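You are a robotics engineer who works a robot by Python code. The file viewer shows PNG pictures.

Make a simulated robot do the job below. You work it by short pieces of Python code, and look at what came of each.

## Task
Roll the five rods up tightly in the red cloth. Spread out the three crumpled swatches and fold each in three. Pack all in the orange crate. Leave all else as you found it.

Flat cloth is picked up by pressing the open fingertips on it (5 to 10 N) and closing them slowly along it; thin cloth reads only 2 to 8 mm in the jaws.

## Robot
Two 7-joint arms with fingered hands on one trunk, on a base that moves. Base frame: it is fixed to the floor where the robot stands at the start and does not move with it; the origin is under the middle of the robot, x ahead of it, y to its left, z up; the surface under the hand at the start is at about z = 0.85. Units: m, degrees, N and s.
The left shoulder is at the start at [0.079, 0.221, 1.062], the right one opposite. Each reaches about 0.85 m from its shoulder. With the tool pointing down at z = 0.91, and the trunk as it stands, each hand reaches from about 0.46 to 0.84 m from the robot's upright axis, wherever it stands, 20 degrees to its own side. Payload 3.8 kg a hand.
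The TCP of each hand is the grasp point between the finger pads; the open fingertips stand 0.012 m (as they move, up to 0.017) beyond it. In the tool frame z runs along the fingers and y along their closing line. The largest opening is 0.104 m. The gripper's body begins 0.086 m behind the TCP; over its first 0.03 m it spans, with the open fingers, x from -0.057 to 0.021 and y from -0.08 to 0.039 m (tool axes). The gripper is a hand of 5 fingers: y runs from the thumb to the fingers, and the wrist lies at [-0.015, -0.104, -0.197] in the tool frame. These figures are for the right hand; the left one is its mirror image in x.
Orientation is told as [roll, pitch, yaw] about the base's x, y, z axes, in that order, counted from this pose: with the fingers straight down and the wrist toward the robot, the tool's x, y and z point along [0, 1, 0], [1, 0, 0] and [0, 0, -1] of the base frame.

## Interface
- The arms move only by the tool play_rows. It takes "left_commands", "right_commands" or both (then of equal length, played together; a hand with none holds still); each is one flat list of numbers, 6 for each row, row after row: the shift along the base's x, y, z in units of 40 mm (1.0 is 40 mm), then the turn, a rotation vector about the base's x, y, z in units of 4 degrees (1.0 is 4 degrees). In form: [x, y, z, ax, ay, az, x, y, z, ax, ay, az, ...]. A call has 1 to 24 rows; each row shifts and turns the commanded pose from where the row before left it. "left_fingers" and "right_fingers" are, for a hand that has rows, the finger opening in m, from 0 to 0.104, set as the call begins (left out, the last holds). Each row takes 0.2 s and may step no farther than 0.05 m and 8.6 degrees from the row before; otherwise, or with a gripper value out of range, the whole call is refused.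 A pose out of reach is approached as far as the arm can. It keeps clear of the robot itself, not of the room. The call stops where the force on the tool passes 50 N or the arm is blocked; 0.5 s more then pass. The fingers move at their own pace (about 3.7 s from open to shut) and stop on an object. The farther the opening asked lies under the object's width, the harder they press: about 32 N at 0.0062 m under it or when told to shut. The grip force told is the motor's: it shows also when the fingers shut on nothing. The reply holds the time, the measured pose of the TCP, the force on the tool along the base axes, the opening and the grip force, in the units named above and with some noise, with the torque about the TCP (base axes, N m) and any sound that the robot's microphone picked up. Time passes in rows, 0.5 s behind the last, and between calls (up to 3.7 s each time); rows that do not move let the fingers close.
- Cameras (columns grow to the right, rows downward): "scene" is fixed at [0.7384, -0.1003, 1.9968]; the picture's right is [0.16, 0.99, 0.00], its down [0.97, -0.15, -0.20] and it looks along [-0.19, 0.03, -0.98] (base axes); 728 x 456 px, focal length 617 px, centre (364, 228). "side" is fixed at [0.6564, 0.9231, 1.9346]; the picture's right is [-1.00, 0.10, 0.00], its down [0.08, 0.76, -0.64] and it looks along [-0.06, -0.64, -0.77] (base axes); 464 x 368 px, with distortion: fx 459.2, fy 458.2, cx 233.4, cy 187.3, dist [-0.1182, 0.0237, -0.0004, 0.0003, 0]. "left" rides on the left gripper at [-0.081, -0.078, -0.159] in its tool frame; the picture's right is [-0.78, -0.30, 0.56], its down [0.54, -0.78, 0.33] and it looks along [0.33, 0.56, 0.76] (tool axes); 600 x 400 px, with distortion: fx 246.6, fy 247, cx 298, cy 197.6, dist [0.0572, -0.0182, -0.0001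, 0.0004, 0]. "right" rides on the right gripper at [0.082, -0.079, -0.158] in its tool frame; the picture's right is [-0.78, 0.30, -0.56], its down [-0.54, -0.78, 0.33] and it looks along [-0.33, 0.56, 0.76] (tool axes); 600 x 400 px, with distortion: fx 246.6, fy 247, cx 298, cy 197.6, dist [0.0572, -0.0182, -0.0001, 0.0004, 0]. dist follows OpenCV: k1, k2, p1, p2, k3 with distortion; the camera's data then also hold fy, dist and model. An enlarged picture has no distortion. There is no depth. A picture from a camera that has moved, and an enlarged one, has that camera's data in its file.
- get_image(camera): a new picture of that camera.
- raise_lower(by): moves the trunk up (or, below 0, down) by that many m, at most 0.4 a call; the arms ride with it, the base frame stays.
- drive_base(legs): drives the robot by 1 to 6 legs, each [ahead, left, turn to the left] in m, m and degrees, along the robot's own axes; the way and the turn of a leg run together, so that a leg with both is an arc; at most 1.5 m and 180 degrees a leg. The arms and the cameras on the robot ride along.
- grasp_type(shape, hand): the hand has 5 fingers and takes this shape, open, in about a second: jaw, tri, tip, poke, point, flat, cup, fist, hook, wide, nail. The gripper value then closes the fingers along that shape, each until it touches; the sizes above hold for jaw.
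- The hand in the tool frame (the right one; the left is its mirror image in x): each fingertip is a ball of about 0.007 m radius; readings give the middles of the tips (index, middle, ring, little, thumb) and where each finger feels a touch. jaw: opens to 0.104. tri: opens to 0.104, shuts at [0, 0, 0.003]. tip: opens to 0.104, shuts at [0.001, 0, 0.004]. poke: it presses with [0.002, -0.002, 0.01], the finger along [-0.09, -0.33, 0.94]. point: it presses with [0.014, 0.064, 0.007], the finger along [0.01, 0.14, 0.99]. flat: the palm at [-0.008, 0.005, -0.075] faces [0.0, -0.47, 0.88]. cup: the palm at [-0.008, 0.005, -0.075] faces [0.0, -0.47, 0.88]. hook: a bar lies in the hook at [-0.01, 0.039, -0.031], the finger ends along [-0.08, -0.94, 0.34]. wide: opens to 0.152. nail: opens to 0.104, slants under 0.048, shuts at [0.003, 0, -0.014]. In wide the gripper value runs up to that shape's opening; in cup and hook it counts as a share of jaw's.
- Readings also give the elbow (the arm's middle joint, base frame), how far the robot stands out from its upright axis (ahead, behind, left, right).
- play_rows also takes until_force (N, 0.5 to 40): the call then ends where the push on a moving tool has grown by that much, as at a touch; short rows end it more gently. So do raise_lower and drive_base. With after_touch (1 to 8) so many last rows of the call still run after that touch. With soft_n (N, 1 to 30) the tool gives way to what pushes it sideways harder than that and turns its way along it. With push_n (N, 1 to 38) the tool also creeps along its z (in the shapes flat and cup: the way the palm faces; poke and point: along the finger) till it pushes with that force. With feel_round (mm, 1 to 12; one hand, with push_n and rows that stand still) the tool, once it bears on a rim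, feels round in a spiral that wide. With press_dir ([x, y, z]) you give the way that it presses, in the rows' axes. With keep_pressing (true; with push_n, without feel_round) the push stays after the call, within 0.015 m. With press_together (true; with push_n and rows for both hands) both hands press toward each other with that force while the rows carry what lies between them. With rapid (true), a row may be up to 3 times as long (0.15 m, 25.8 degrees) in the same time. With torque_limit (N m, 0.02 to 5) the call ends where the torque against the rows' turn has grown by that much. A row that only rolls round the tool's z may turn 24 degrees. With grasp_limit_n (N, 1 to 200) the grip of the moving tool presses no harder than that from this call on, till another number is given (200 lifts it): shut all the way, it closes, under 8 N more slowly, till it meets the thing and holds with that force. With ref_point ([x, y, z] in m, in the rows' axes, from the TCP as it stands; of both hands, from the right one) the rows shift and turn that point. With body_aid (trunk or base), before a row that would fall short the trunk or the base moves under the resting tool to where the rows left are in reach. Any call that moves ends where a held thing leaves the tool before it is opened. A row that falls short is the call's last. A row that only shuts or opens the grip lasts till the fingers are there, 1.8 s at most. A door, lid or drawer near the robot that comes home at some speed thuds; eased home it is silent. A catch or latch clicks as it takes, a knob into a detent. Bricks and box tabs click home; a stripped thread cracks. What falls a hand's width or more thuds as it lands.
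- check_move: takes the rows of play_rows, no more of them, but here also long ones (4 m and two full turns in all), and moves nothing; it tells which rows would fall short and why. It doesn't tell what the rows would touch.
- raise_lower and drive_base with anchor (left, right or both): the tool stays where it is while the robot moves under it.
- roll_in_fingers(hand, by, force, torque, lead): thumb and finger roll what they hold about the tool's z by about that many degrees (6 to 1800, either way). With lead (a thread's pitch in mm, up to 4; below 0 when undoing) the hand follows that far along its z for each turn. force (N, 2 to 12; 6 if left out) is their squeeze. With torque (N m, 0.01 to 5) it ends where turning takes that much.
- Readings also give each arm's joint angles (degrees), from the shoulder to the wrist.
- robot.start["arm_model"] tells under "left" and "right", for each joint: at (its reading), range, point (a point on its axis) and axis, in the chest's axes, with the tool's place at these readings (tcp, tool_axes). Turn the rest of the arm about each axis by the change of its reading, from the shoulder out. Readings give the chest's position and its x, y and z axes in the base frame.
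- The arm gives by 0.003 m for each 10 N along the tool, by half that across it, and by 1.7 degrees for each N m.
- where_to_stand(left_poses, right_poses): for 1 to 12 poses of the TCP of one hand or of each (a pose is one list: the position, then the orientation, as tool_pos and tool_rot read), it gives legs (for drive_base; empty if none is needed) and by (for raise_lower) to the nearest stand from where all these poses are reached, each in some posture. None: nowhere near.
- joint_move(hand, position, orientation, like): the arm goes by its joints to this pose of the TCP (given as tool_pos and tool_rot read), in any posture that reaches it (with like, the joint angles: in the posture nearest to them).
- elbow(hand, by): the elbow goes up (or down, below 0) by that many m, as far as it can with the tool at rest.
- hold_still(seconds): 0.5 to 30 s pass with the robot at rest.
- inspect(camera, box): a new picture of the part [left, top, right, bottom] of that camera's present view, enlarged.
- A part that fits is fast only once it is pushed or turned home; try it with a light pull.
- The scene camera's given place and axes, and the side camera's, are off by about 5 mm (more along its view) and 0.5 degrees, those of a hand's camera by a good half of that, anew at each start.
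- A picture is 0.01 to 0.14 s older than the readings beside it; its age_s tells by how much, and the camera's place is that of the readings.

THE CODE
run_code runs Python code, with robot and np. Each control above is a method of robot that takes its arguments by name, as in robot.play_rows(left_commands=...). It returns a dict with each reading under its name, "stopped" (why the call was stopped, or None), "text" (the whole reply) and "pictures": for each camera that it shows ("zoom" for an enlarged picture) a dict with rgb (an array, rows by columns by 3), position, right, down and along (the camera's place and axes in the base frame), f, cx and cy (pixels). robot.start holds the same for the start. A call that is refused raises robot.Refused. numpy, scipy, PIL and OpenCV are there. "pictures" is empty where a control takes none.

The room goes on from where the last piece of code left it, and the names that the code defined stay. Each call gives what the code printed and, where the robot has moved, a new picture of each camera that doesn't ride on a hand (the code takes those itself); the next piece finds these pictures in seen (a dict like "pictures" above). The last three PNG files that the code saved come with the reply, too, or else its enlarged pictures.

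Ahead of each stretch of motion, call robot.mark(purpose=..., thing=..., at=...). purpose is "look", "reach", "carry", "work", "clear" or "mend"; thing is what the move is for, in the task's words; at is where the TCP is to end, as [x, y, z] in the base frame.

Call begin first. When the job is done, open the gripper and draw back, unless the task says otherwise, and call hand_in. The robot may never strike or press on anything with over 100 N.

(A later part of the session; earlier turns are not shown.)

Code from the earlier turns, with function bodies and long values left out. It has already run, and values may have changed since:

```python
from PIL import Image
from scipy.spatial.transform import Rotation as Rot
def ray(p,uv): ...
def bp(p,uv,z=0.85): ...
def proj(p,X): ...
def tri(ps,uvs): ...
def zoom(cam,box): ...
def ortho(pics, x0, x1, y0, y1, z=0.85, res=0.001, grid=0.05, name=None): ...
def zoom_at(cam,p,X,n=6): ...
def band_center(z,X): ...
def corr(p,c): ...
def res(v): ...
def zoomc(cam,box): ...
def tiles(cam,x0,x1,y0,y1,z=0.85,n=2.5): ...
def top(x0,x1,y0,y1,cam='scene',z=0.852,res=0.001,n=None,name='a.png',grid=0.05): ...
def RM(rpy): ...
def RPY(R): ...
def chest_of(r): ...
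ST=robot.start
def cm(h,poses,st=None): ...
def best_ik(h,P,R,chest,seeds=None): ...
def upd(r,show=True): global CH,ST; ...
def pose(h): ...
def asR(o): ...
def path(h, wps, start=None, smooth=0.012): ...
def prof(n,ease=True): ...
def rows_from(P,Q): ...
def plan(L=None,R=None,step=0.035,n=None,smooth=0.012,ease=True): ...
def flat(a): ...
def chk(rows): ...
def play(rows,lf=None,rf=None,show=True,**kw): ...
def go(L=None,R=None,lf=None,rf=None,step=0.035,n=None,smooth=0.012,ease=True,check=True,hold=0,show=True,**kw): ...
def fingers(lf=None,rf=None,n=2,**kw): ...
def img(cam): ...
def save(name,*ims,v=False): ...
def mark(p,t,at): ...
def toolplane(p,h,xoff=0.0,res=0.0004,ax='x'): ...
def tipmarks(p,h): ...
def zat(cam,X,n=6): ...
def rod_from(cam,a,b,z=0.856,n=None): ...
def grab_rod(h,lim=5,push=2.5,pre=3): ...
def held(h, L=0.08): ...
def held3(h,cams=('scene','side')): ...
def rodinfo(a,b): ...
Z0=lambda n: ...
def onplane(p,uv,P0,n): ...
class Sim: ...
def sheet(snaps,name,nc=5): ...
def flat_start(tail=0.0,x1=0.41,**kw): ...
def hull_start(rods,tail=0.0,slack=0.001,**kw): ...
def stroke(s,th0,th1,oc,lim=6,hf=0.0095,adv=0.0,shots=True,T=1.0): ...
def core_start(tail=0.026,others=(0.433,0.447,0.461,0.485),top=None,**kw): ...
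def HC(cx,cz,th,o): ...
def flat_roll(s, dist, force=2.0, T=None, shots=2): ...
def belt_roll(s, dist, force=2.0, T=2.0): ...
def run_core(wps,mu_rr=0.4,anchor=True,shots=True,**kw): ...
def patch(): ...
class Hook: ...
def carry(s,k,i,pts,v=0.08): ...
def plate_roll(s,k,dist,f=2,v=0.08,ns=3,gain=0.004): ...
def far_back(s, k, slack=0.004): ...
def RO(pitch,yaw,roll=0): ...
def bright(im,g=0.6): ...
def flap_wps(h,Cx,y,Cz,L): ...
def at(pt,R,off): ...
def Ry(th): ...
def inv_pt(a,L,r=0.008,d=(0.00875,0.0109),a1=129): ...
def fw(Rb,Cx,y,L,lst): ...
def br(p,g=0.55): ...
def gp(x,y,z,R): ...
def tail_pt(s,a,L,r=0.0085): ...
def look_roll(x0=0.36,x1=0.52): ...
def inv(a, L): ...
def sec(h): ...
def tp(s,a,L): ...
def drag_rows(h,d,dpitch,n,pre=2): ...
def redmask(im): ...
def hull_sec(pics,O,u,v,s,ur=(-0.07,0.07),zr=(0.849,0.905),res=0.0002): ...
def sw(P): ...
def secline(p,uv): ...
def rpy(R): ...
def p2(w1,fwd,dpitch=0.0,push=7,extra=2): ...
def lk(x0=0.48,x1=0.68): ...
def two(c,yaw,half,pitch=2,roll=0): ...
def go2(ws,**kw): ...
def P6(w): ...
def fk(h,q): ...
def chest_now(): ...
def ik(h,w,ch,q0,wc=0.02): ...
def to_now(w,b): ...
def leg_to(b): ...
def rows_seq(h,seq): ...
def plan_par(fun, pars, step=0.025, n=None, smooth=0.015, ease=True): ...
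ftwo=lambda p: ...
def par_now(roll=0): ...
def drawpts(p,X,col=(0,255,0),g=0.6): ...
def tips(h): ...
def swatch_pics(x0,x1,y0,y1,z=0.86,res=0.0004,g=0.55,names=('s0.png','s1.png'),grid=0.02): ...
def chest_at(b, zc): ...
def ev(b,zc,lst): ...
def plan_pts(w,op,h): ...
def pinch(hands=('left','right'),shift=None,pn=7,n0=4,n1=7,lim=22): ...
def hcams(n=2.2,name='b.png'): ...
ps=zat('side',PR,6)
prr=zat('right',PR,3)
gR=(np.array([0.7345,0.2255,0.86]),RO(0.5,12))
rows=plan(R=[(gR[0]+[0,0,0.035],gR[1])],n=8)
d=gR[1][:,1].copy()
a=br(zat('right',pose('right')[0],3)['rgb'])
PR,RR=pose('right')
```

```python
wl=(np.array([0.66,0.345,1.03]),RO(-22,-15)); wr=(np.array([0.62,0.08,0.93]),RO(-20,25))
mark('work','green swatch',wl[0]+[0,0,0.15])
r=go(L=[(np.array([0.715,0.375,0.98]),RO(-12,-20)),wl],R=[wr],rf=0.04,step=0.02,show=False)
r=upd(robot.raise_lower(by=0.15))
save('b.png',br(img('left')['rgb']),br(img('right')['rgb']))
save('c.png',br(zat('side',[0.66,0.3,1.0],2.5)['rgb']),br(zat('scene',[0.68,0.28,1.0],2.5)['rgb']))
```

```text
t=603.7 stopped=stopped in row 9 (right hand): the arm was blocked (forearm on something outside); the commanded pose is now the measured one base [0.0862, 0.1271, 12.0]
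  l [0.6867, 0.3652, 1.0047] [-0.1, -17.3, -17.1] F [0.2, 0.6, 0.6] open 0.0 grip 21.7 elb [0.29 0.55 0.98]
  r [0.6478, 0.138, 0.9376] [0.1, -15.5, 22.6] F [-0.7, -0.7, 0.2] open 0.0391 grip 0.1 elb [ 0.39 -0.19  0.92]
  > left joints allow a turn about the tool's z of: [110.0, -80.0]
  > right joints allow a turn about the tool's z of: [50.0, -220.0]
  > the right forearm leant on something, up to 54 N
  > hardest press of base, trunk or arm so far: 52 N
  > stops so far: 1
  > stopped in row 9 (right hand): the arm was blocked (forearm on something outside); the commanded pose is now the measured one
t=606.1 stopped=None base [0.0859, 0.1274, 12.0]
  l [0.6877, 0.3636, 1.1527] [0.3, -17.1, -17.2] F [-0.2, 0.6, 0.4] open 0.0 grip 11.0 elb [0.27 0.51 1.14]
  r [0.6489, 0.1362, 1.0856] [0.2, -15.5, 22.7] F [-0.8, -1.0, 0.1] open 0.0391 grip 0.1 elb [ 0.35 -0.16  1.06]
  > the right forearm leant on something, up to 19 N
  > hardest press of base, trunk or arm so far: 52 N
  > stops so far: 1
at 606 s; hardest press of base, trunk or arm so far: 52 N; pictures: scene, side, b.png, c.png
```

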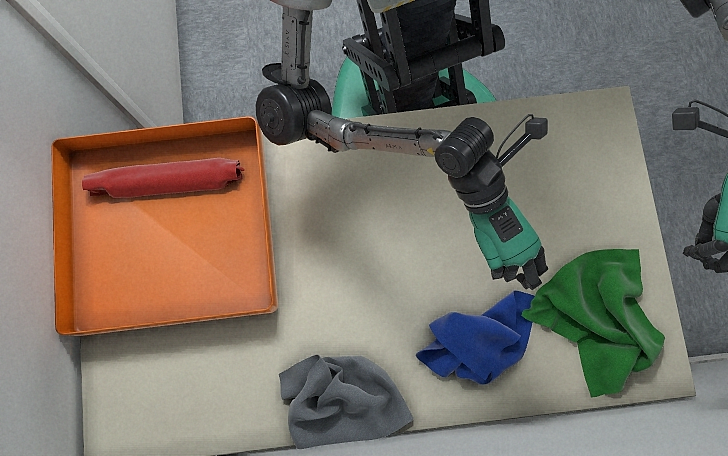

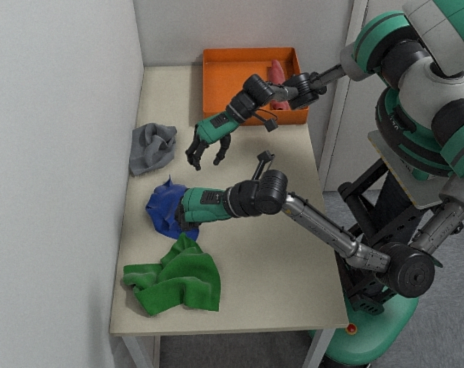

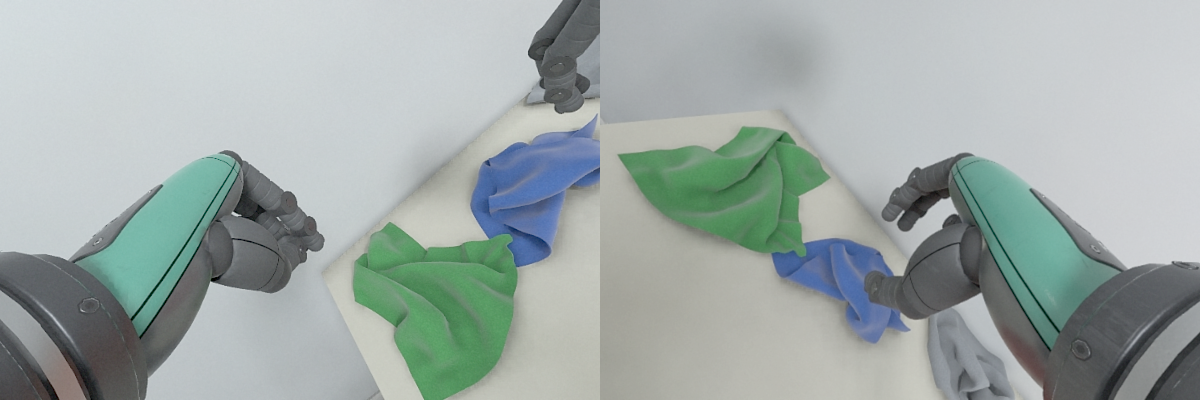

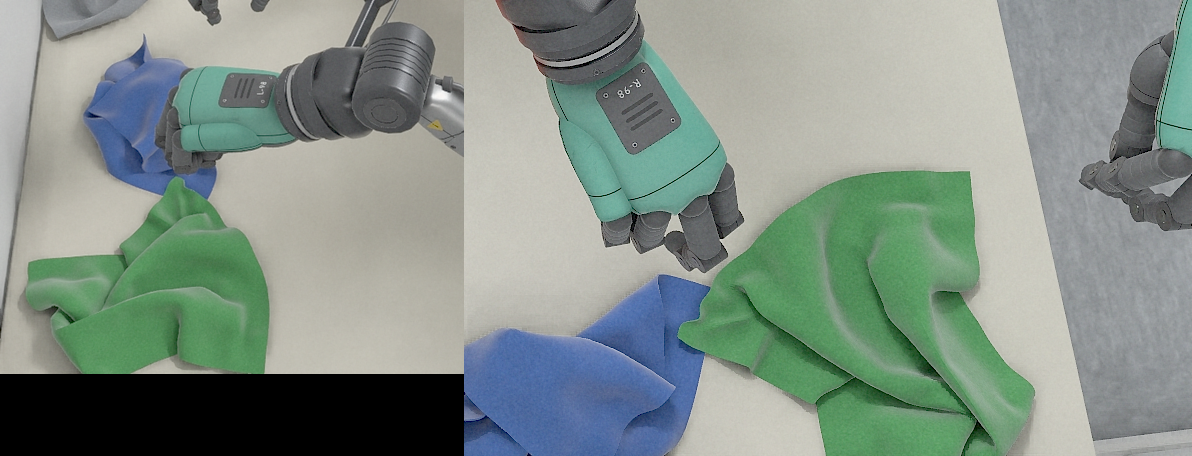

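```python
top(0.24,0.70,-0.68,-0.18,z=0.92,res=0.0007,name='a.png',grid=0.02)
swatch_pics(0.60,0.91,0.14,0.46,res=0.0004)
print(ST['text'])
```

```text
clock: 606.1
left_tool_pos: [0.6877, 0.3636, 1.1527]
left_tool_rot: [0.3, -17.1, -17.2]
left_force: [-0.2, 0.6, 0.4]
left_torque: [-0.05, 0.0, -0.04]
left_opening: 0.0
left_grasp_force: 11.0
left_shape: tri
left_fingertips: [[-0.01, -0.0043, 0.0012], [0.0125, 0.0017, 0.0042], [0.0249, -0.005, -0.0623], [0.0373, -0.0065, -0.0676], [0.0007, 0.0036, -0.002]]
left_joint angles: [58.4, 25.2, -31.3, 88.3, 46.4, -71.0, 4.0]
left_elbow: [0.2729, 0.5071, 1.138]
right_tool_pos: [0.6489, 0.1362, 1.0856]
right_tool_rot: [0.2, -15.5, 22.7]
right_force: [-0.8, -1.0, 0.1]
right_torque: [0.11, -0.1, 0.04]
right_opening: 0.0391
right_grasp_force: 0.1
right_shape: tri
right_fingertips: [[0.0076, 0.0275, 0.0041], [-0.0094, 0.0268, 0.0041], [-0.0245, -0.0071, -0.055], [-0.036, -0.0079, -0.062], [-0.0002, -0.0281, 0.003]]
right_joint angles: [37.8, 25.4, -28.7, 113.9, 20.3, -81.9, 27.6]
right_elbow: [0.35, -0.1568, 1.063]
the right forearm leant on something, up to 19 N
trunk travel left (down, up): [-0.34, 0.117]
robot x, y, heading: [0.0859, 0.1274, 12.0]
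stands out: [0.68, 0.39, 0.41, 0.41]
chest position: [0.0687, 0.125, 1.2689]
chest axes: [[0.9777, 0.2064, -0.0381], [-0.2066, 0.9784, 0.0], [0.0372, 0.0079, 0.9993]]
hardest press of base, trunk or arm so far: 52 N
stops so far: 1
at 606 s; hardest press of base, trunk or arm so far: 52 N; pictures: a.png, s0.png, s1.png
```

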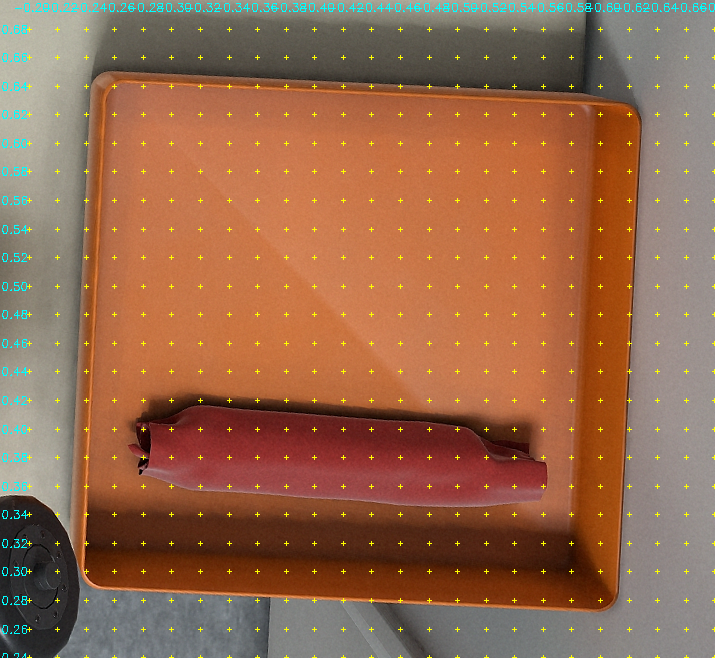

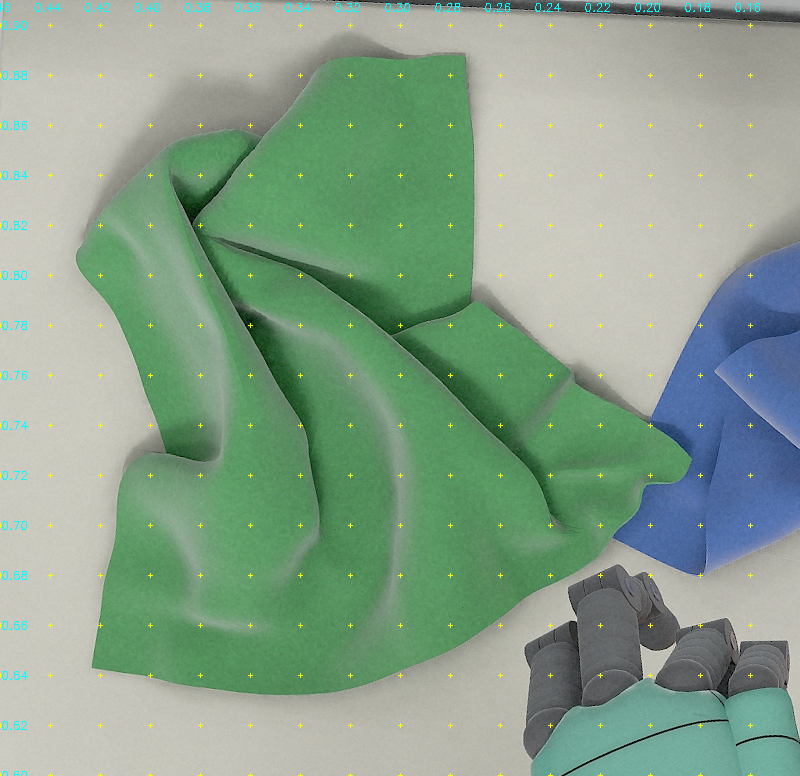

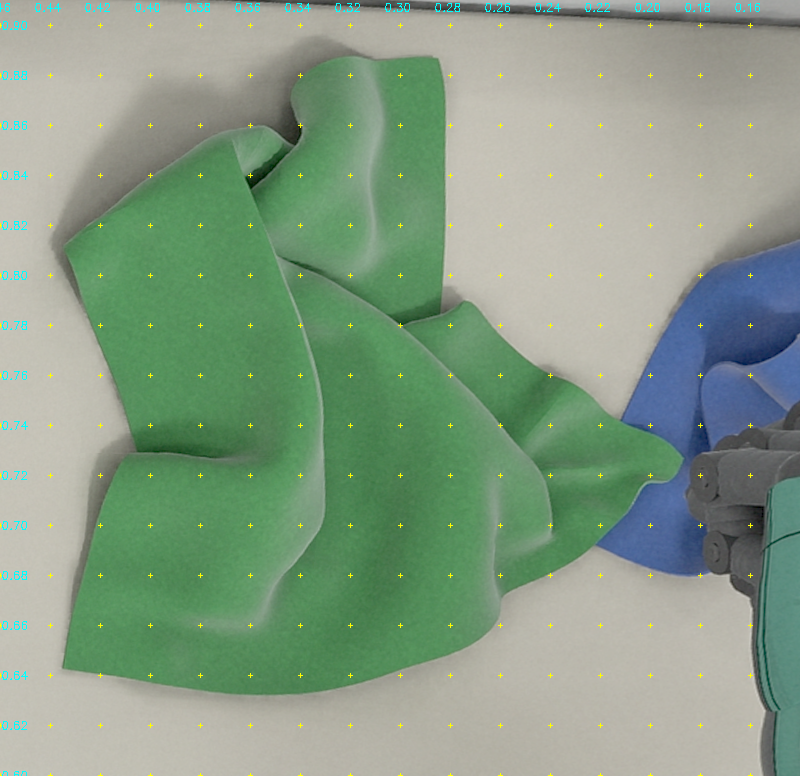

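```python
def tq(h):
    P,R=pose(h); return np.array(ST.get(h+'_mean torque',ST[h+'_torque'])), np.array(ST.get(h+'_mean force',ST[h+'_force']))
def bal(h,base):
    t,f=tq(h); P,R=pose(h); dt=R.T@(t-base[0]); df=R.T@(f-base[1])
    print(h,'tool dF',np.round(df,1),'dT',np.round(dt,3),'load centre y %.1f x %.1f mm'%(1000*dt[0]/df[2],-1000*dt[1]/df[2]))
gL=(np.array([0.678,0.398,0.86]),RO(1,-9))
mark('mend','green swatch',gL[0])
r=go(L=[(gL[0]+[0,0,0.05],gL[1]),(gL[0]+[0,0,0.007],gL[1])],lf=0.04,step=0.028,hold=2)
print([k for k in ST.keys()])
b0=tq('left')
save('b.png',br(zat('left',pose('left')[0],2.2)['rgb']))
```

```text
t=609.2 stopped=None base [0.0859, 0.1274, 12.0]
  l [0.678, 0.3978, 0.8684] [-0.3, 0.7, -8.9] F [-0.3, -0.1, 0.1] open 0.0409 grip 0.0 elb [0.25 0.47 1.08]
  r [0.6491, 0.1362, 1.0869] [0.2, -15.6, 22.7] F [-1.0, -0.6, 0.1] open 0.0391 grip 0.1 elb [ 0.35 -0.16  1.06]
  > left_mean force: [-0.05, -0.17, 0.01]
  > right_mean force: [-0.97, -0.68, 0.19]
  > left joints allow a turn about the tool's z of: [40.0, -90.0]
  > hardest press of base, trunk or arm so far: 52 N
  > stops so far: 1
['stopped', 'text', 'clock', 'left_tool_pos', 'left_tool_rot', 'left_force', 'left_mean force', 'left_torque', 'left_opening', 'left_grasp_force', 'left_shape', 'left_fingertips', 'left_joint angles', 'left_elbow', 'right_tool_pos', 'right_tool_rot', 'right_force', 'right_mean force', 'right_torque', 'right_opening', 'right_grasp_force', 'right_shape', 'right_fingertips', 'right_joint angles', 'right_elbow', "left joints allow a turn about the tool's z of", 'trunk travel left (down, up)', 'robot x, y, heading', 'stands out', 'chest position', 'chest axes', 'hardest press of base, trunk or arm so far', 'stops so far', 'pictures']
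at 609 s; hardest press of base, trunk or arm so far: 52 N; pictures: scene, side, b.png
```

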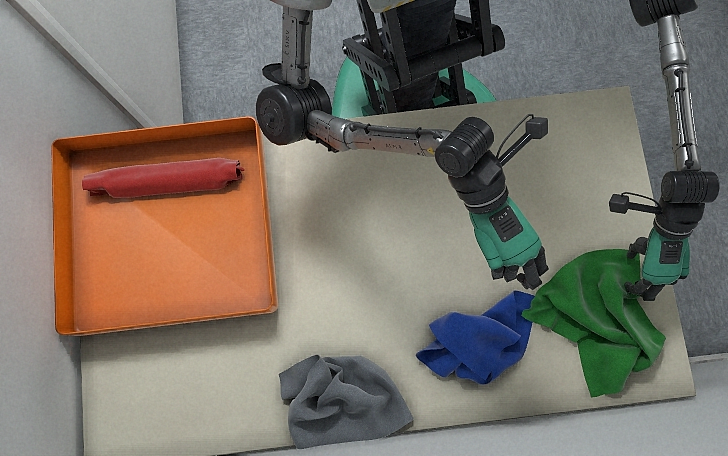

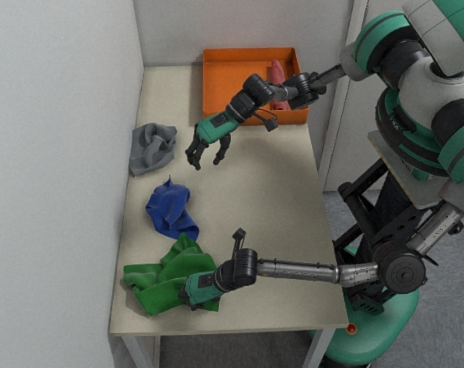

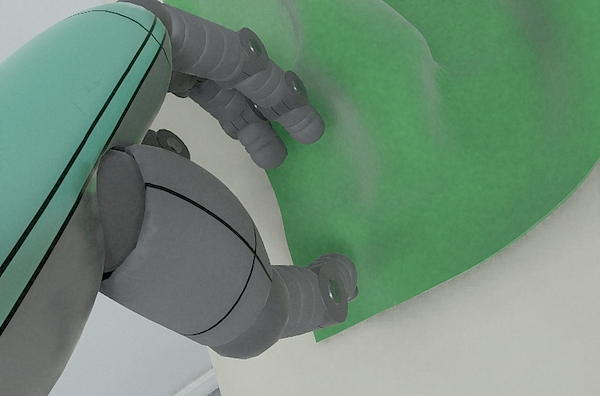

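```python
a=np.zeros((6,6)); a[:2,1]=-0.002/0.04; a[:2,2]=-0.002/0.04
r=play({'left':a},push_n=7)
bal('left',b0); print(ST['left_torque'],b0,ST['left_fingertips'],ST.get('left_touch'))
save('b.png',br(zat('left',pose('left')[0],3)['rgb']))
```

```text
t=611.0 stopped=None base [0.0859, 0.1274, 12.0]
  l [0.6786, 0.3938, 0.8601] [-0.3, 0.4, -8.9] F [0.3, 0.5, 8.6] open 0.0389 grip 0.1 elb [0.25 0.47 1.08]
  r [0.6478, 0.1357, 1.0874] [0.2, -15.6, 22.7] F [-0.9, -0.7, 0.1] open 0.0391 grip 0.1 elb [ 0.35 -0.16  1.06]
  > left_mean force: [0.27, 0.44, 6.33]
  > right_mean force: [-0.94, -0.66, 0.18]
  > left joints allow a turn about the tool's z of: [40.0, -80.0]
  > hardest press of base, trunk or arm so far: 52 N
  > stops so far: 1
left tool dF [ 0.6  0.2 -6.3] dT [ 0.167 -0.036  0.039] load centre y -26.3 x -5.7 mm
[0.01, 0.13, -0.01] (array([ 0.02, -0.04,  0.03]), array([-0.05, -0.17,  0.01])) [[-0.0088, 0.0271, 0.0033], [0.0087, 0.0273, 0.0046], [0.025, -0.0069, -0.0549], [0.0359, -0.0077, -0.063], [0.0016, -0.0282, 0.0026]] None
at 611 s; hardest press of base, trunk or arm so far: 52 N; pictures: scene, side, b.png
```

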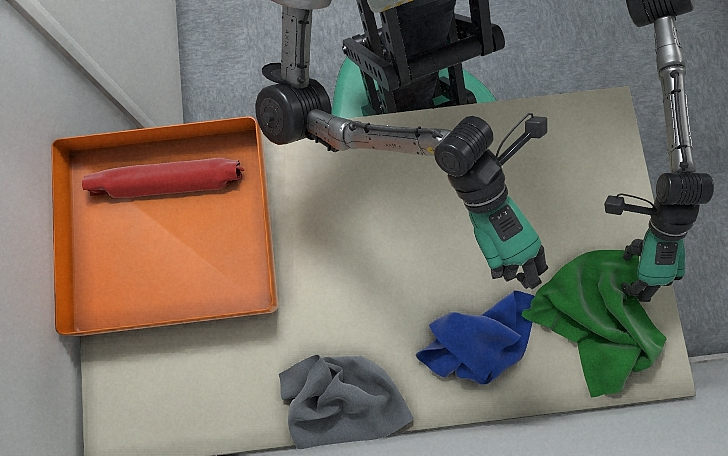

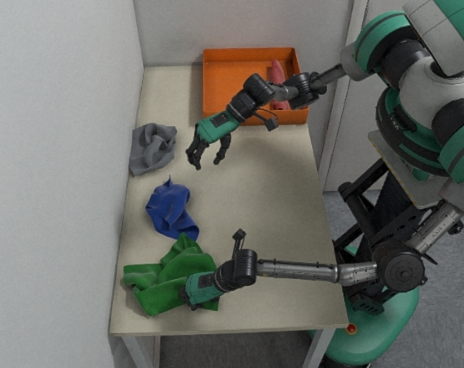

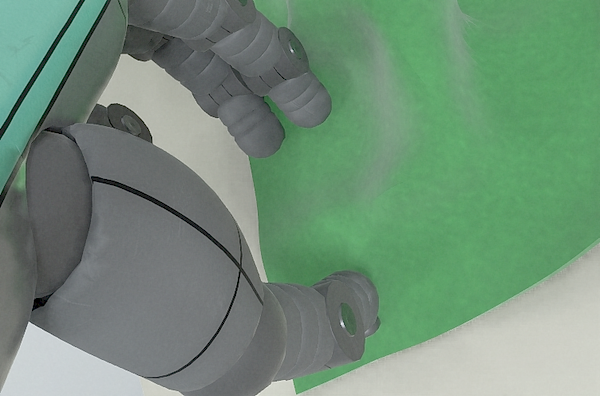

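```python
def bal(h,base):
    P,R=pose(h); dt=R.T@(np.array(ST[h+'_torque'])-base[0]); df=R.T@(np.array(ST[h+'_force'])-base[1])
    y=1000*(dt[0]+0.011*df[1])/df[2]; x=-1000*(dt[1]-0.011*df[0])/df[2]
    print(h,'tool dF',np.round(df,1),'dT',np.round(dt,3),'load centre y %.1f x %.1f mm'%(y,x)); return y
def pitch_rows(h,deg,n=3):
    P,R=pose(h); ax=R[:,0]; a=np.zeros((n,6)); a[0,3:]=ax*deg/4; return a
r=play({'left':pitch_rows('left',1.3)},push_n=7)
bal('left',b0); print(ST['left_fingertips'])
```

```text
t=611.9 stopped=None base [0.0859, 0.1274, 12.0]
  l [0.679, 0.3938, 0.8602] [-0.3, 1.5, -8.8] F [0.1, -0.2, 6.2] open 0.039 grip 0.1 elb [0.26 0.46 1.08]
  r [0.6481, 0.136, 1.0873] [0.2, -15.6, 22.7] F [-1.0, -0.8, 0.1] open 0.0391 grip 0.0 elb [ 0.35 -0.16  1.06]
  > left_mean force: [0.25, 0.4, 6.28]
  > right_mean force: [-0.94, -0.67, 0.19]
  > left joints allow a turn about the tool's z of: [40.0, -80.0]
  > hardest press of base, trunk or arm so far: 52 N
  > stops so far: 1
left tool dF [-0.  -0.  -6.2] dT [-0.153 -0.006  0.011] load centre y 24.7 x -1.0 mm
[[-0.0093, 0.0266, 0.0033], [0.0089, 0.0268, 0.0027], [0.025, -0.0069, -0.0549], [0.0359, -0.0077, -0.063], [-0.0006, -0.0277, 0.0032]]
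at 612 s; hardest press of base, trunk or arm so far: 52 N; pictures: scene, side
```

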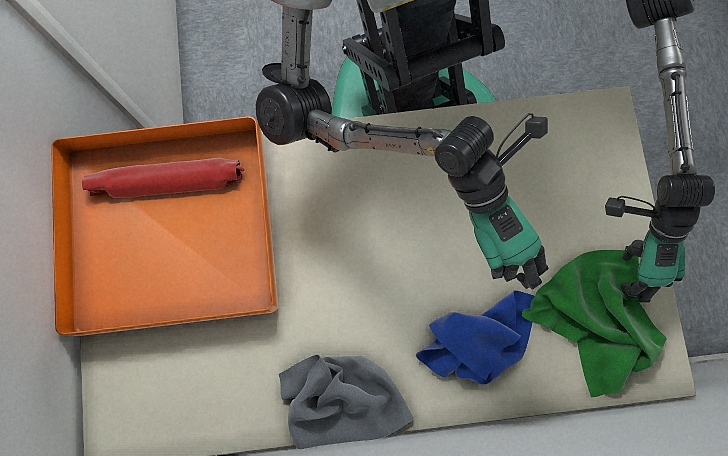

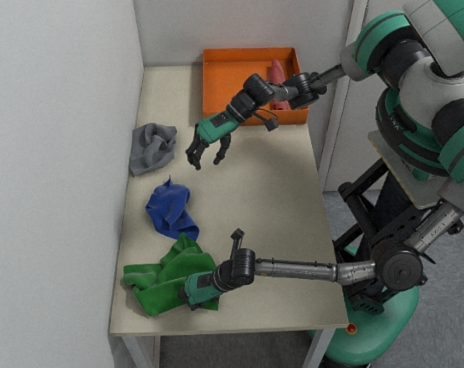

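```python
r=play({'left':pitch_rows('left',-0.7,3)},push_n=10,show=False); print(ST['left_tool_rot']); bal('left',b0)
r=play({'left':np.zeros((5,6))},lf=0.02,push_n=10,grasp_limit_n=25,show=False); print(ST['left_tool_pos'],ST['left_tool_rot'],ST['left_opening'],ST['left_grasp_force']); bal('left',b0); print(ST['left_fingertips'])
save('b.png',br(zat('left',pose('left')[0],3)['rgb']),br(zat('side',pose('left')[0],6)['rgb']))
```

```text
[-0.4, 0.7, -8.9]
left tool dF [ 0.1 -1.  -9.5] dT [-0.2   -0.049  0.032] load centre y 22.2 x -5.3 mm
[0.6794, 0.3936, 0.8583] [-0.4, 0.9, -8.8] 0.0118 1.3
left tool dF [  1.1   0.8 -10.6] dT [-0.022 -0.077  0.021] load centre y 1.2 x -8.4 mm
[[-0.0076, 0.0095, 0.0022], [0.0091, 0.0104, 0.0021], [0.0242, -0.0058, -0.0614], [0.0362, -0.0076, -0.0667], [0.0002, -0.0084, 0.001]]
at 615 s; hardest press of base, trunk or arm so far: 52 N; pictures: scene, side, b.png
```

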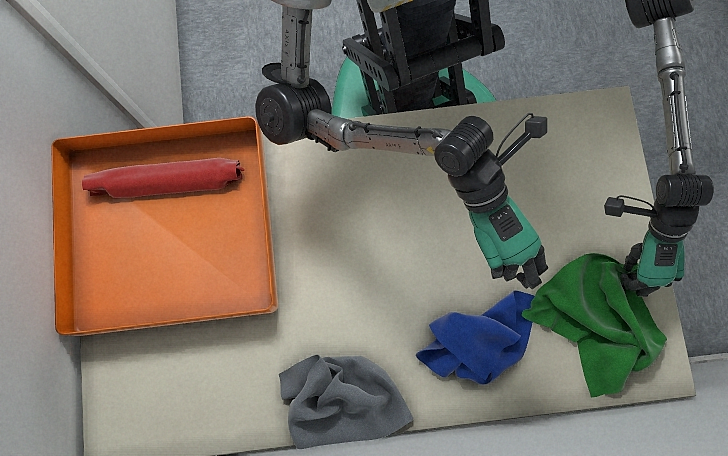

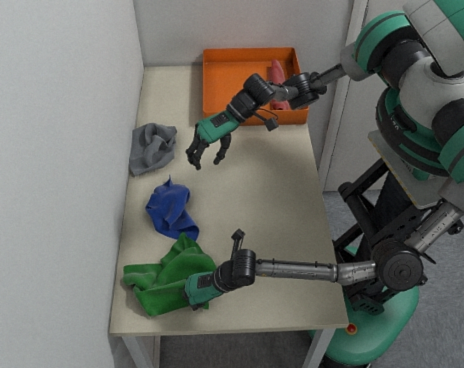

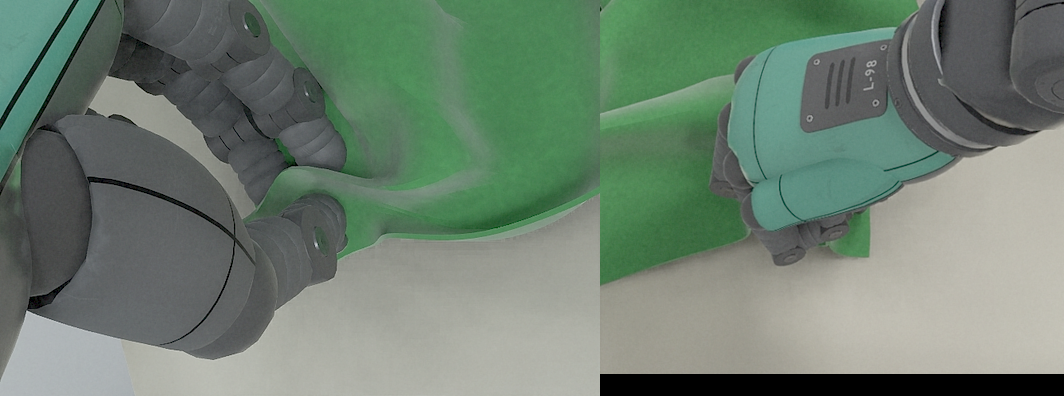

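```python
r=play({'left':np.zeros((4,6))},lf=0.0,push_n=5,grasp_limit_n=15,show=False); print(ST['left_opening'],ST['left_grasp_force'],ST['left_fingertips'])
a=br(zat('left',pose('left')[0],3)['rgb'])
PL,RL=pose('left')
mark('work','green swatch',[0.60,0.36,0.93])
r=go(L=[(PL+[0,0,0.025],None),(np.array([0.62,0.375,0.92]),RO(-3,-9))],step=0.02)
print(ST['left_fingertips'])
save('b.png',a,br(zat('left',pose('left')[0],2)['rgb']))
```

```text
0.0061 15.2 [[-0.0078, 0.0093, 0.0031], [0.0091, 0.0079, 0.0017], [0.0249, -0.0045, -0.065], [0.038, -0.0054, -0.0719], [0.0003, -0.0035, 0.0018]]
t=618.0 stopped=None base [0.0859, 0.1274, 12.0]
  l [0.6191, 0.3749, 0.9168] [0.3, -2.7, -9.0] F [0.0, 0.2, 0.0] open 0.0048 grip 14.7 elb [0.2  0.5  1.06]
  r [0.6486, 0.1361, 1.0872] [0.2, -15.6, 22.7] F [-1.1, -0.8, 0.1] open 0.0391 grip 0.1 elb [ 0.35 -0.16  1.06]
  > left joints allow a turn about the tool's z of: [90.0, -130.0]
  > hardest press of base, trunk or arm so far: 52 N
  > stops so far: 1
[[-0.0087, 0.007, 0.003], [0.0078, 0.0072, 0.0027], [0.0249, -0.0045, -0.065], [0.038, -0.0054, -0.0719], [0.0003, -0.0035, 0.0018]]
at 618 s; hardest press of base, trunk or arm so far: 52 N; pictures: scene, side, b.png
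```

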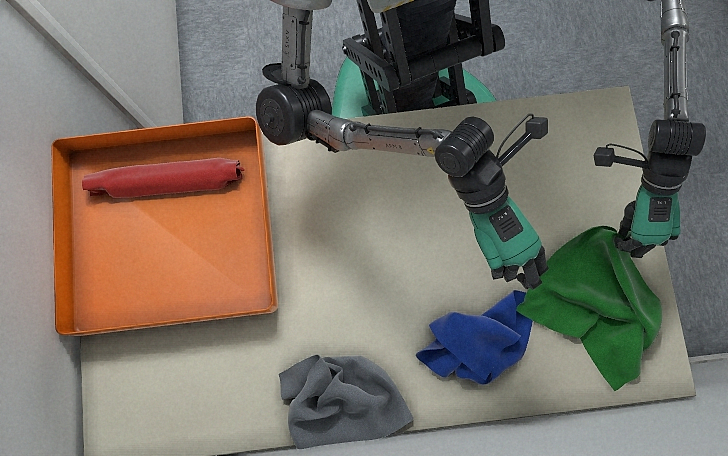

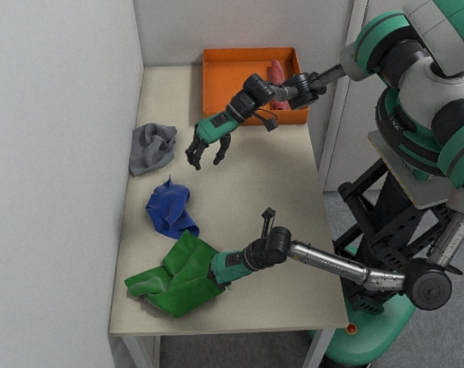

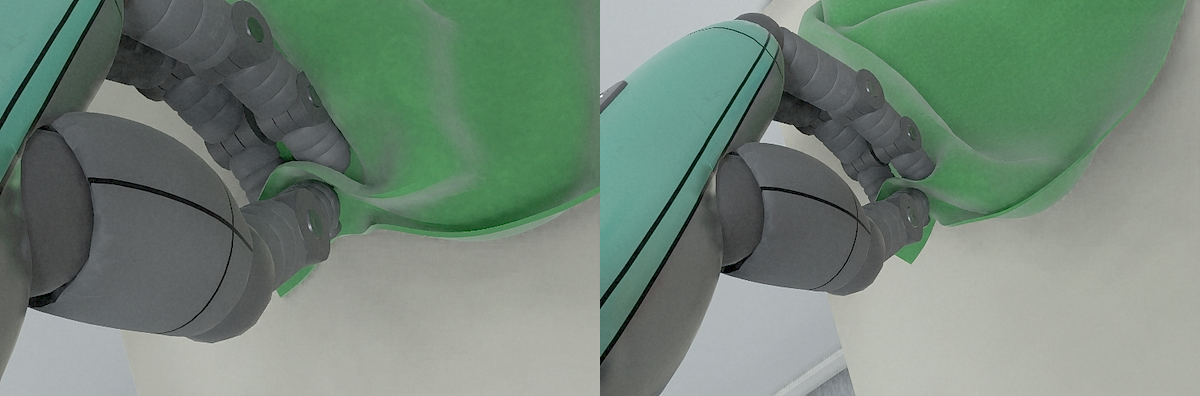

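```python
def elbows(rows):
    # my own estimate of the elbows along the rows
    ch=chest_now(); out={}
    for h,v in rows.items():
        P,R=pose(h); q=np.array(ST[h+'_joint angles'],float); E=[]
        for i,rw in enumerate(v):
            P=P+rw[:3]*0.04; R=Rot.from_rotvec(np.radians(rw[3:]*4)).as_matrix()@R
            if i%3==2 or i==len(v)-1:
                q,ep,er,el=ik(h,(P,R),ch,q,wc=0.3); E.append(el)
        E=np.array(E); out[h]=E; print(h,'elbow end',np.round(E[-1],2),'min z %.2f'%E[:,2].min(),'min y %.2f'%E[:,1].min(),np.round(q).astype(int))
    return out
wl=(np.array([0.455,0.375,0.885]),RO(0,5))
rows=plan(L=[wl],step=0.02); print(chk(rows)); elbows(rows)
mark('work','green swatch',wl[0])
r=play(rows)
swatch_pics(0.40,0.80,0.12,0.46,res=0.0005,z=0.856)
```

```text
every row is in reach
left elbow end [0.06 0.54 1.04] min z 1.04 min y 0.52 [  7  42 -30 124  16 -71  39]
t=620.6 stopped=None base [0.0859, 0.1274, 12.0]
  l [0.4555, 0.3752, 0.8856] [0.1, -0.1, 4.9] F [0.0, -0.1, -0.1] open 0.0046 grip 14.7 elb [0.07 0.54 1.05]
  r [0.6485, 0.136, 1.0871] [0.2, -15.6, 22.7] F [-1.0, -0.9, 0.2] open 0.0391 grip 0.0 elb [ 0.35 -0.16  1.06]
  > left joints allow a turn about the tool's z of: [220.0, -90.0]
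  > hardest press of base, trunk or arm so far: 52 N
  > stops so far: 1
at 621 s; hardest press of base, trunk or arm so far: 52 N; pictures: scene, side, s0.png, s1.png
```

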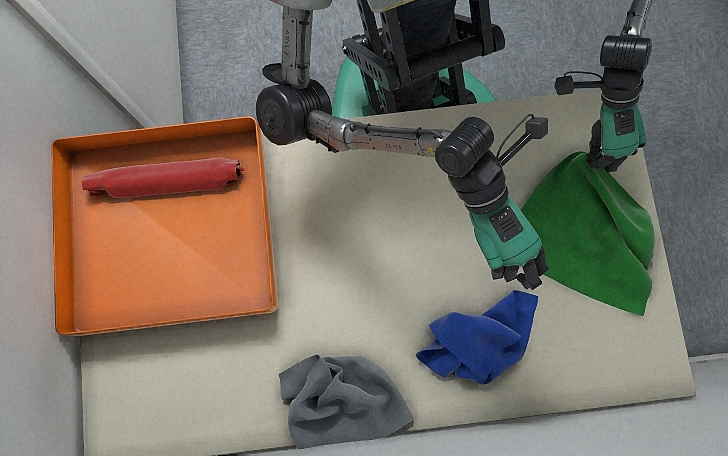

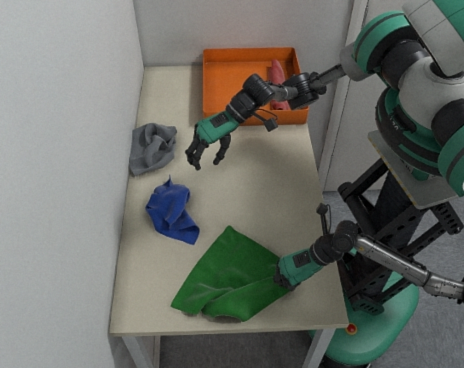

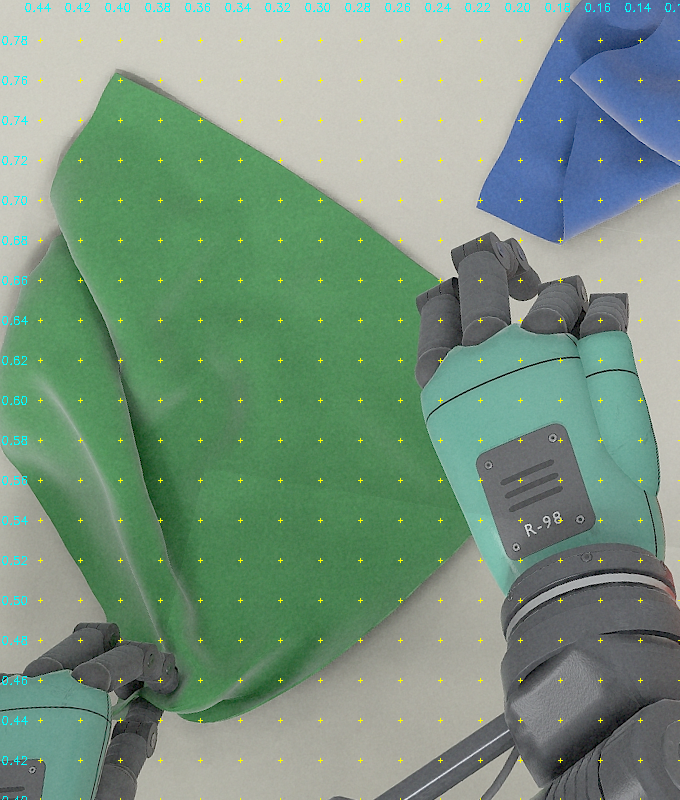

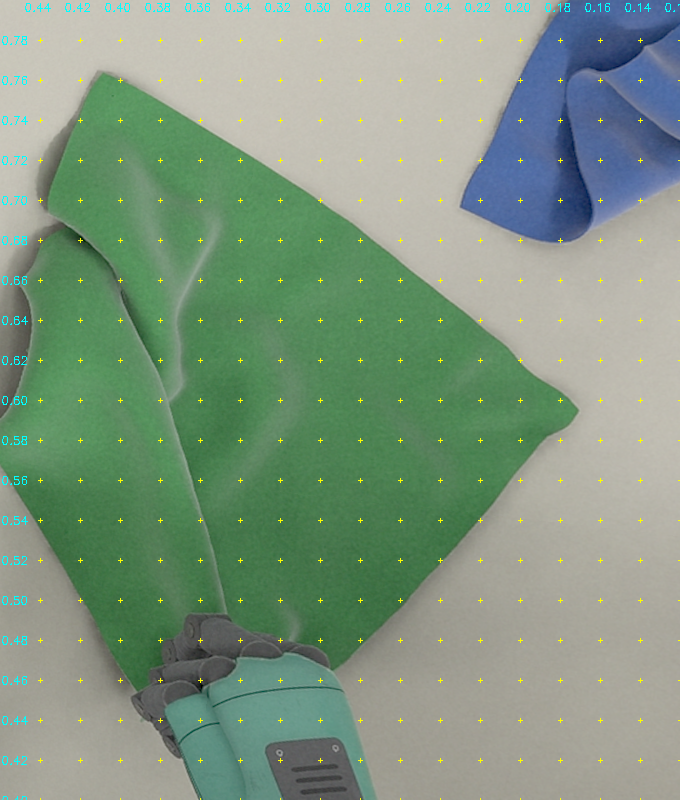

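```python
gR=(np.array([0.601,0.215,0.86]),RO(0.8,48))
rows=plan(R=[(gR[0]+[0,-0.005,0.06],gR[1]),(gR[0]+[0,0,0.008],gR[1])],step=0.028); print(chk(rows)); elbows(rows)
mark('reach','green swatch',gR[0])
rows={h:np.vstack([v,np.zeros((2,6))]) for h,v in rows.items()}
r=play(rows,rf=0.04)
b0R=tq('right')
X=plan_pts(gR,0.04,'right'); X[:,2]=0.851
save('b.png',drawpts(zat('right',gR[0],2.2),X,(255,0,255)),drawpts(zat('side',gR[0],6),X,(255,0,255)))
```

```text
every row is in reach
right elbow end [ 0.33 -0.12  1.04] min z 1.04 min y -0.15 [ 33  18 -43  88  31 -64   4]
t=624.1 stopped=None base [0.0859, 0.1274, 12.0]
  l [0.4558, 0.3751, 0.8853] [0.1, 0.1, 4.9] F [0.1, 0.0, -0.1] open 0.0046 grip 15.0 elb [0.07 0.54 1.05]
  r [0.6011, 0.2156, 0.8678] [0.1, 1.0, 47.6] F [0.2, -0.4, 0.0] open 0.0391 grip 0.0 elb [ 0.33 -0.12  1.04]
  > left_mean force: [0.12, -0.06, -0.06]
  > right_mean force: [0.26, -0.33, -0.32]
  > right joints allow a turn about the tool's z of: [100.0, -80.0]
  > hardest press of base, trunk or arm so far: 52 N
  > stops so far: 1
at 624 s; hardest press of base, trunk or arm so far: 52 N; pictures: scene, side, b.png
```

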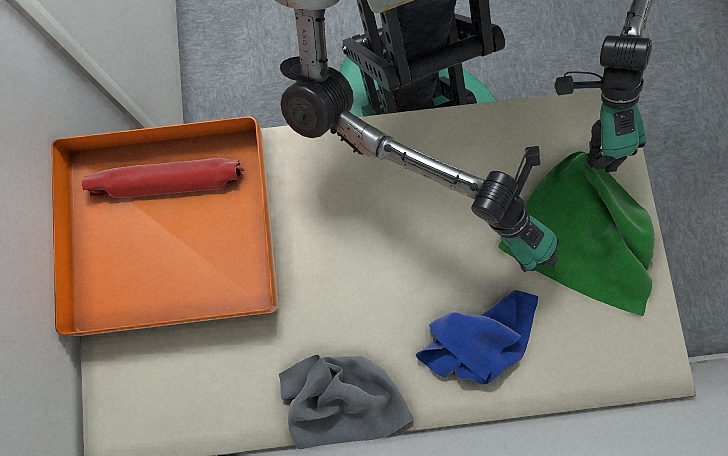

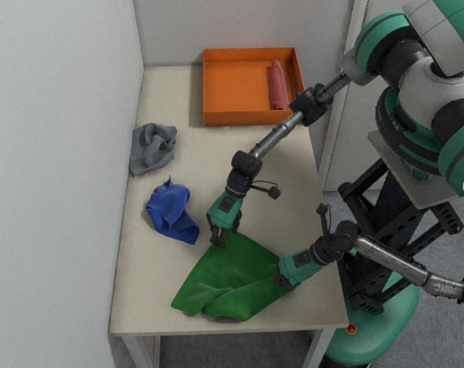

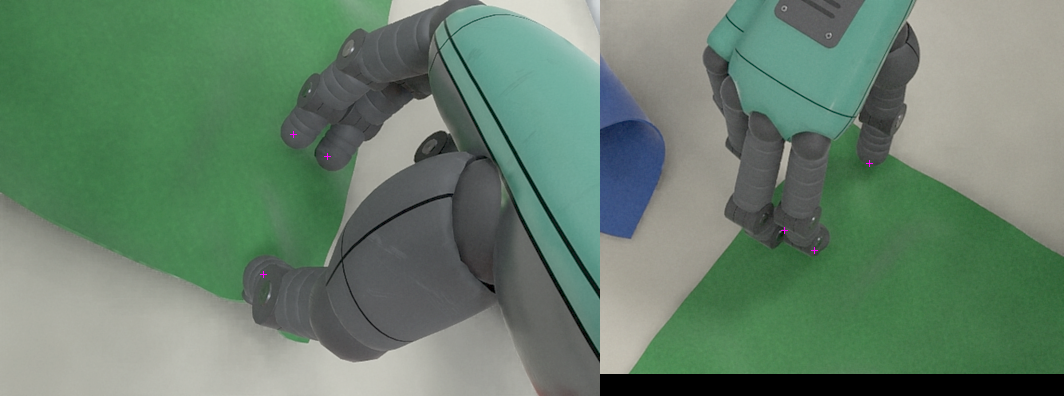

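```python
def pinch2(hands,bases,pre=None,pn=10,half=0.02,lim=15,name='b.png',want=None):
    rows={}
    for h in hands:
        a=np.zeros((5,6)); a[:2,2]=-0.002/0.04
        if pre and h in pre: a[:2,:3]+=np.array(pre[h])/2/0.04
        rows[h]=a
    r=play(rows,push_n=pn,show=False)
    if r['stopped']: upd(r); return r
    for it in range(2):
        ys={h:bal(h,bases[h])-(want or {}).get(h,0) for h in hands}; print('  pitch',[ST[h+'_tool_rot'] for h in hands],[ST[h+'_tool_pos'][2] for h in hands])
        if max(abs(y) for y in ys.values())<16: break
        r=play({h:pitch_rows(h,-np.clip(ys[h]/27*0.6,-0.8,0.8) if abs(ys[h])>10 else 0,3) for h in hands},push_n=pn,show=False)
    f=lambda v:dict(lf=v if 'left' in hands else None,rf=v if 'right' in hands else None)
    r=play({h:np.zeros((5,6)) for h in hands},push_n=pn,grasp_limit_n=25,show=False,**f(half))
    for h in hands: bal(h,bases[h]); print('  open',ST[h+'_opening'])
    A=[br(zat(h,pose(h)[0],3)['rgb']) for h in hands]
    r=play({h:np.zeros((4,6)) for h in hands},push_n=5,grasp_limit_n=lim,show=False,**f(0.0))
    for h in hands: print(h,'open',ST[h+'_opening'],'grip',ST[h+'_grasp_force'],ST[h+'_tool_pos'],ST[h+'_fingertips'][0],ST[h+'_fingertips'][1],ST[h+'_fingertips'][4])
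    B=[br(zat(h,pose(h)[0],3)['rgb']) for h in hands]
    if len(hands)==1: save(name,*A,*B)
    else: save('a.png',*A); save(name,*B)
    return r
mark('work','green swatch',gR[0])
d=gR[1][:,1].copy(); d[2]=0
r=pinch2(('right',),{'right':b0R},pre={'right':0.002*d})
print(ST['left_opening'],ST['left_grasp_force'])
```

```text
right tool dF [ -0.5  -0.7 -11. ] dT [-0.24  -0.011  0.04 ] load centre y 22.5 x -0.4 mm
  pitch [[0.0, 0.3, 47.6]] [0.8603]
right tool dF [  1.1  -1.2 -11.9] dT [ 0.017 -0.056  0.01 ] load centre y -0.3 x -5.7 mm
  pitch [[-0.1, -0.2, 47.6]] [0.861]
right tool dF [ -0.3   1.1 -11.6] dT [ 0.015 -0.028  0.03 ] load centre y -2.4 x -2.1 mm
  open 0.0117
right open 0.007 grip 14.8 [0.6028, 0.2181, 0.8591] [0.0079, 0.0062, 0.0033] [-0.0084, 0.0063, 0.0015] [0.0004, -0.0068, 0.0008]
0.0046 15.5
at 630 s; hardest press of base, trunk or arm so far: 52 N; pictures: scene, side, b.png
```

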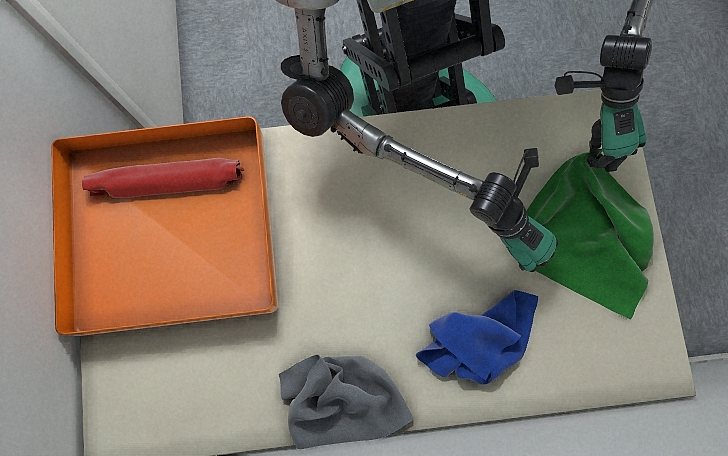

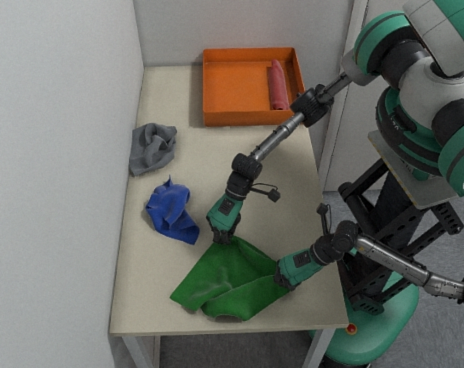

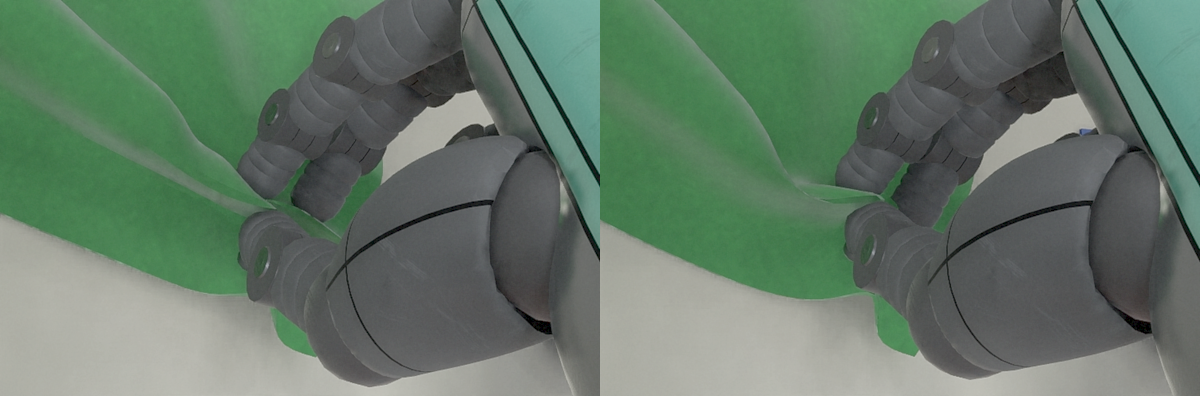

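```python
def f2(p):
    # p: cx,cy,cz,yaw,half,pitch,dyawL,dyawR,dz(L-R)
    v=np.array([-np.sin(np.radians(p[3])),np.cos(np.radians(p[3])),0]); c=np.array(p[:3]); e=np.array([0,0,p[8]/2])
    return (c+p[4]*v+e,RO(p[5],p[3]+p[6])),(c-p[4]*v-e,RO(p[5],p[3]+p[7]))
def p2_now():
    PL,RL=pose('left'); PR,RR=pose('right'); d=PL-PR; yw=np.degrees(np.arctan2(-d[0],d[1]))
    return np.r_[(PL+PR)/2,yw,np.linalg.norm(d[:2])/2,(rpy(RL)[1]+rpy(RR)[1])/2,rpy(RL)[2]-yw,rpy(RR)[2]-yw,d[2]]
def run(rows,show=True,hold=0,zmin=0.99,**kw):
    t=chk(rows)
    if 'fall short' in t: print(t); raise RuntimeError('short')
    E=elbows(rows)
    for h,e in E.items():
        if e[:,2].min()<zmin or e[:,1].min()<-0.54: raise RuntimeError('elbow')
    if hold: rows={h:np.vstack([v,np.zeros((hold,6))]) for h,v in rows.items()}
    r=play(rows,show=show,**kw)
    if r['stopped']: raise RuntimeError('stopped')
    return r
p=p2_now(); print(p)
rows=plan_par(f2,[p,[p[0]+0.005,p[1],0.92,40,0.108,-3,-30,4,0.01],[0.61,0.28,1.06,24,0.110,-18,-12,4,0],[0.66,0.25,1.16,12,0.112,-27,-4,4,0]],step=0.022,smooth=0.02)
mark('work','green swatch',f2([0.66,0.25,1.16,12,0.112,-27,-4,4,0])[1][0])
r=run(rows,hold=2)
save('b.png',br(img('left')['rgb']),br(img('right')['rgb']))
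save('c.png',br(zat('side',[0.66,0.25,1.03],2.5)['rgb']),br(zat('scene',[0.66,0.25,1.05],2.5)['rgb']))
```

```text
[  0.529    0.2965   0.8722  43.2689   0.1077  -0.05   -38.3689   4.3311   0.0263]
left elbow end [0.24 0.5  1.09] min z 1.05 min y 0.50 [ 46  25 -32 113  12 -80  36]
right elbow end [ 0.37 -0.13  1.07] min z 1.04 min y -0.14 [ 43  20 -27 113   9 -81  30]
t=634.2 stopped=None base [0.0859, 0.1274, 12.0]
  l [0.6371, 0.3601, 1.1596] [0.0, -27.3, 8.0] F [-0.4, 0.8, 0.5] open 0.0046 grip 14.7 elb [0.24 0.5  1.09]
  r [0.683, 0.139, 1.1563] [-0.3, -26.3, 16.3] F [-1.3, -0.9, 0.1] open 0.0018 grip 15.0 elb [ 0.37 -0.13  1.07]
  > left_mean force: [-0.44, 0.87, 0.64]
  > right_mean force: [-1.32, -1.15, 0.26]
  > left joints allow a turn about the tool's z of: [210.0, -90.0]
  > right joints allow a turn about the tool's z of: [90.0, -210.0]
  > hardest press of base, trunk or arm so far: 52 N
  > stops so far: 1
at 636 s; hardest press of base, trunk or arm so far: 52 N; pictures: scene, side, b.png, c.png
```

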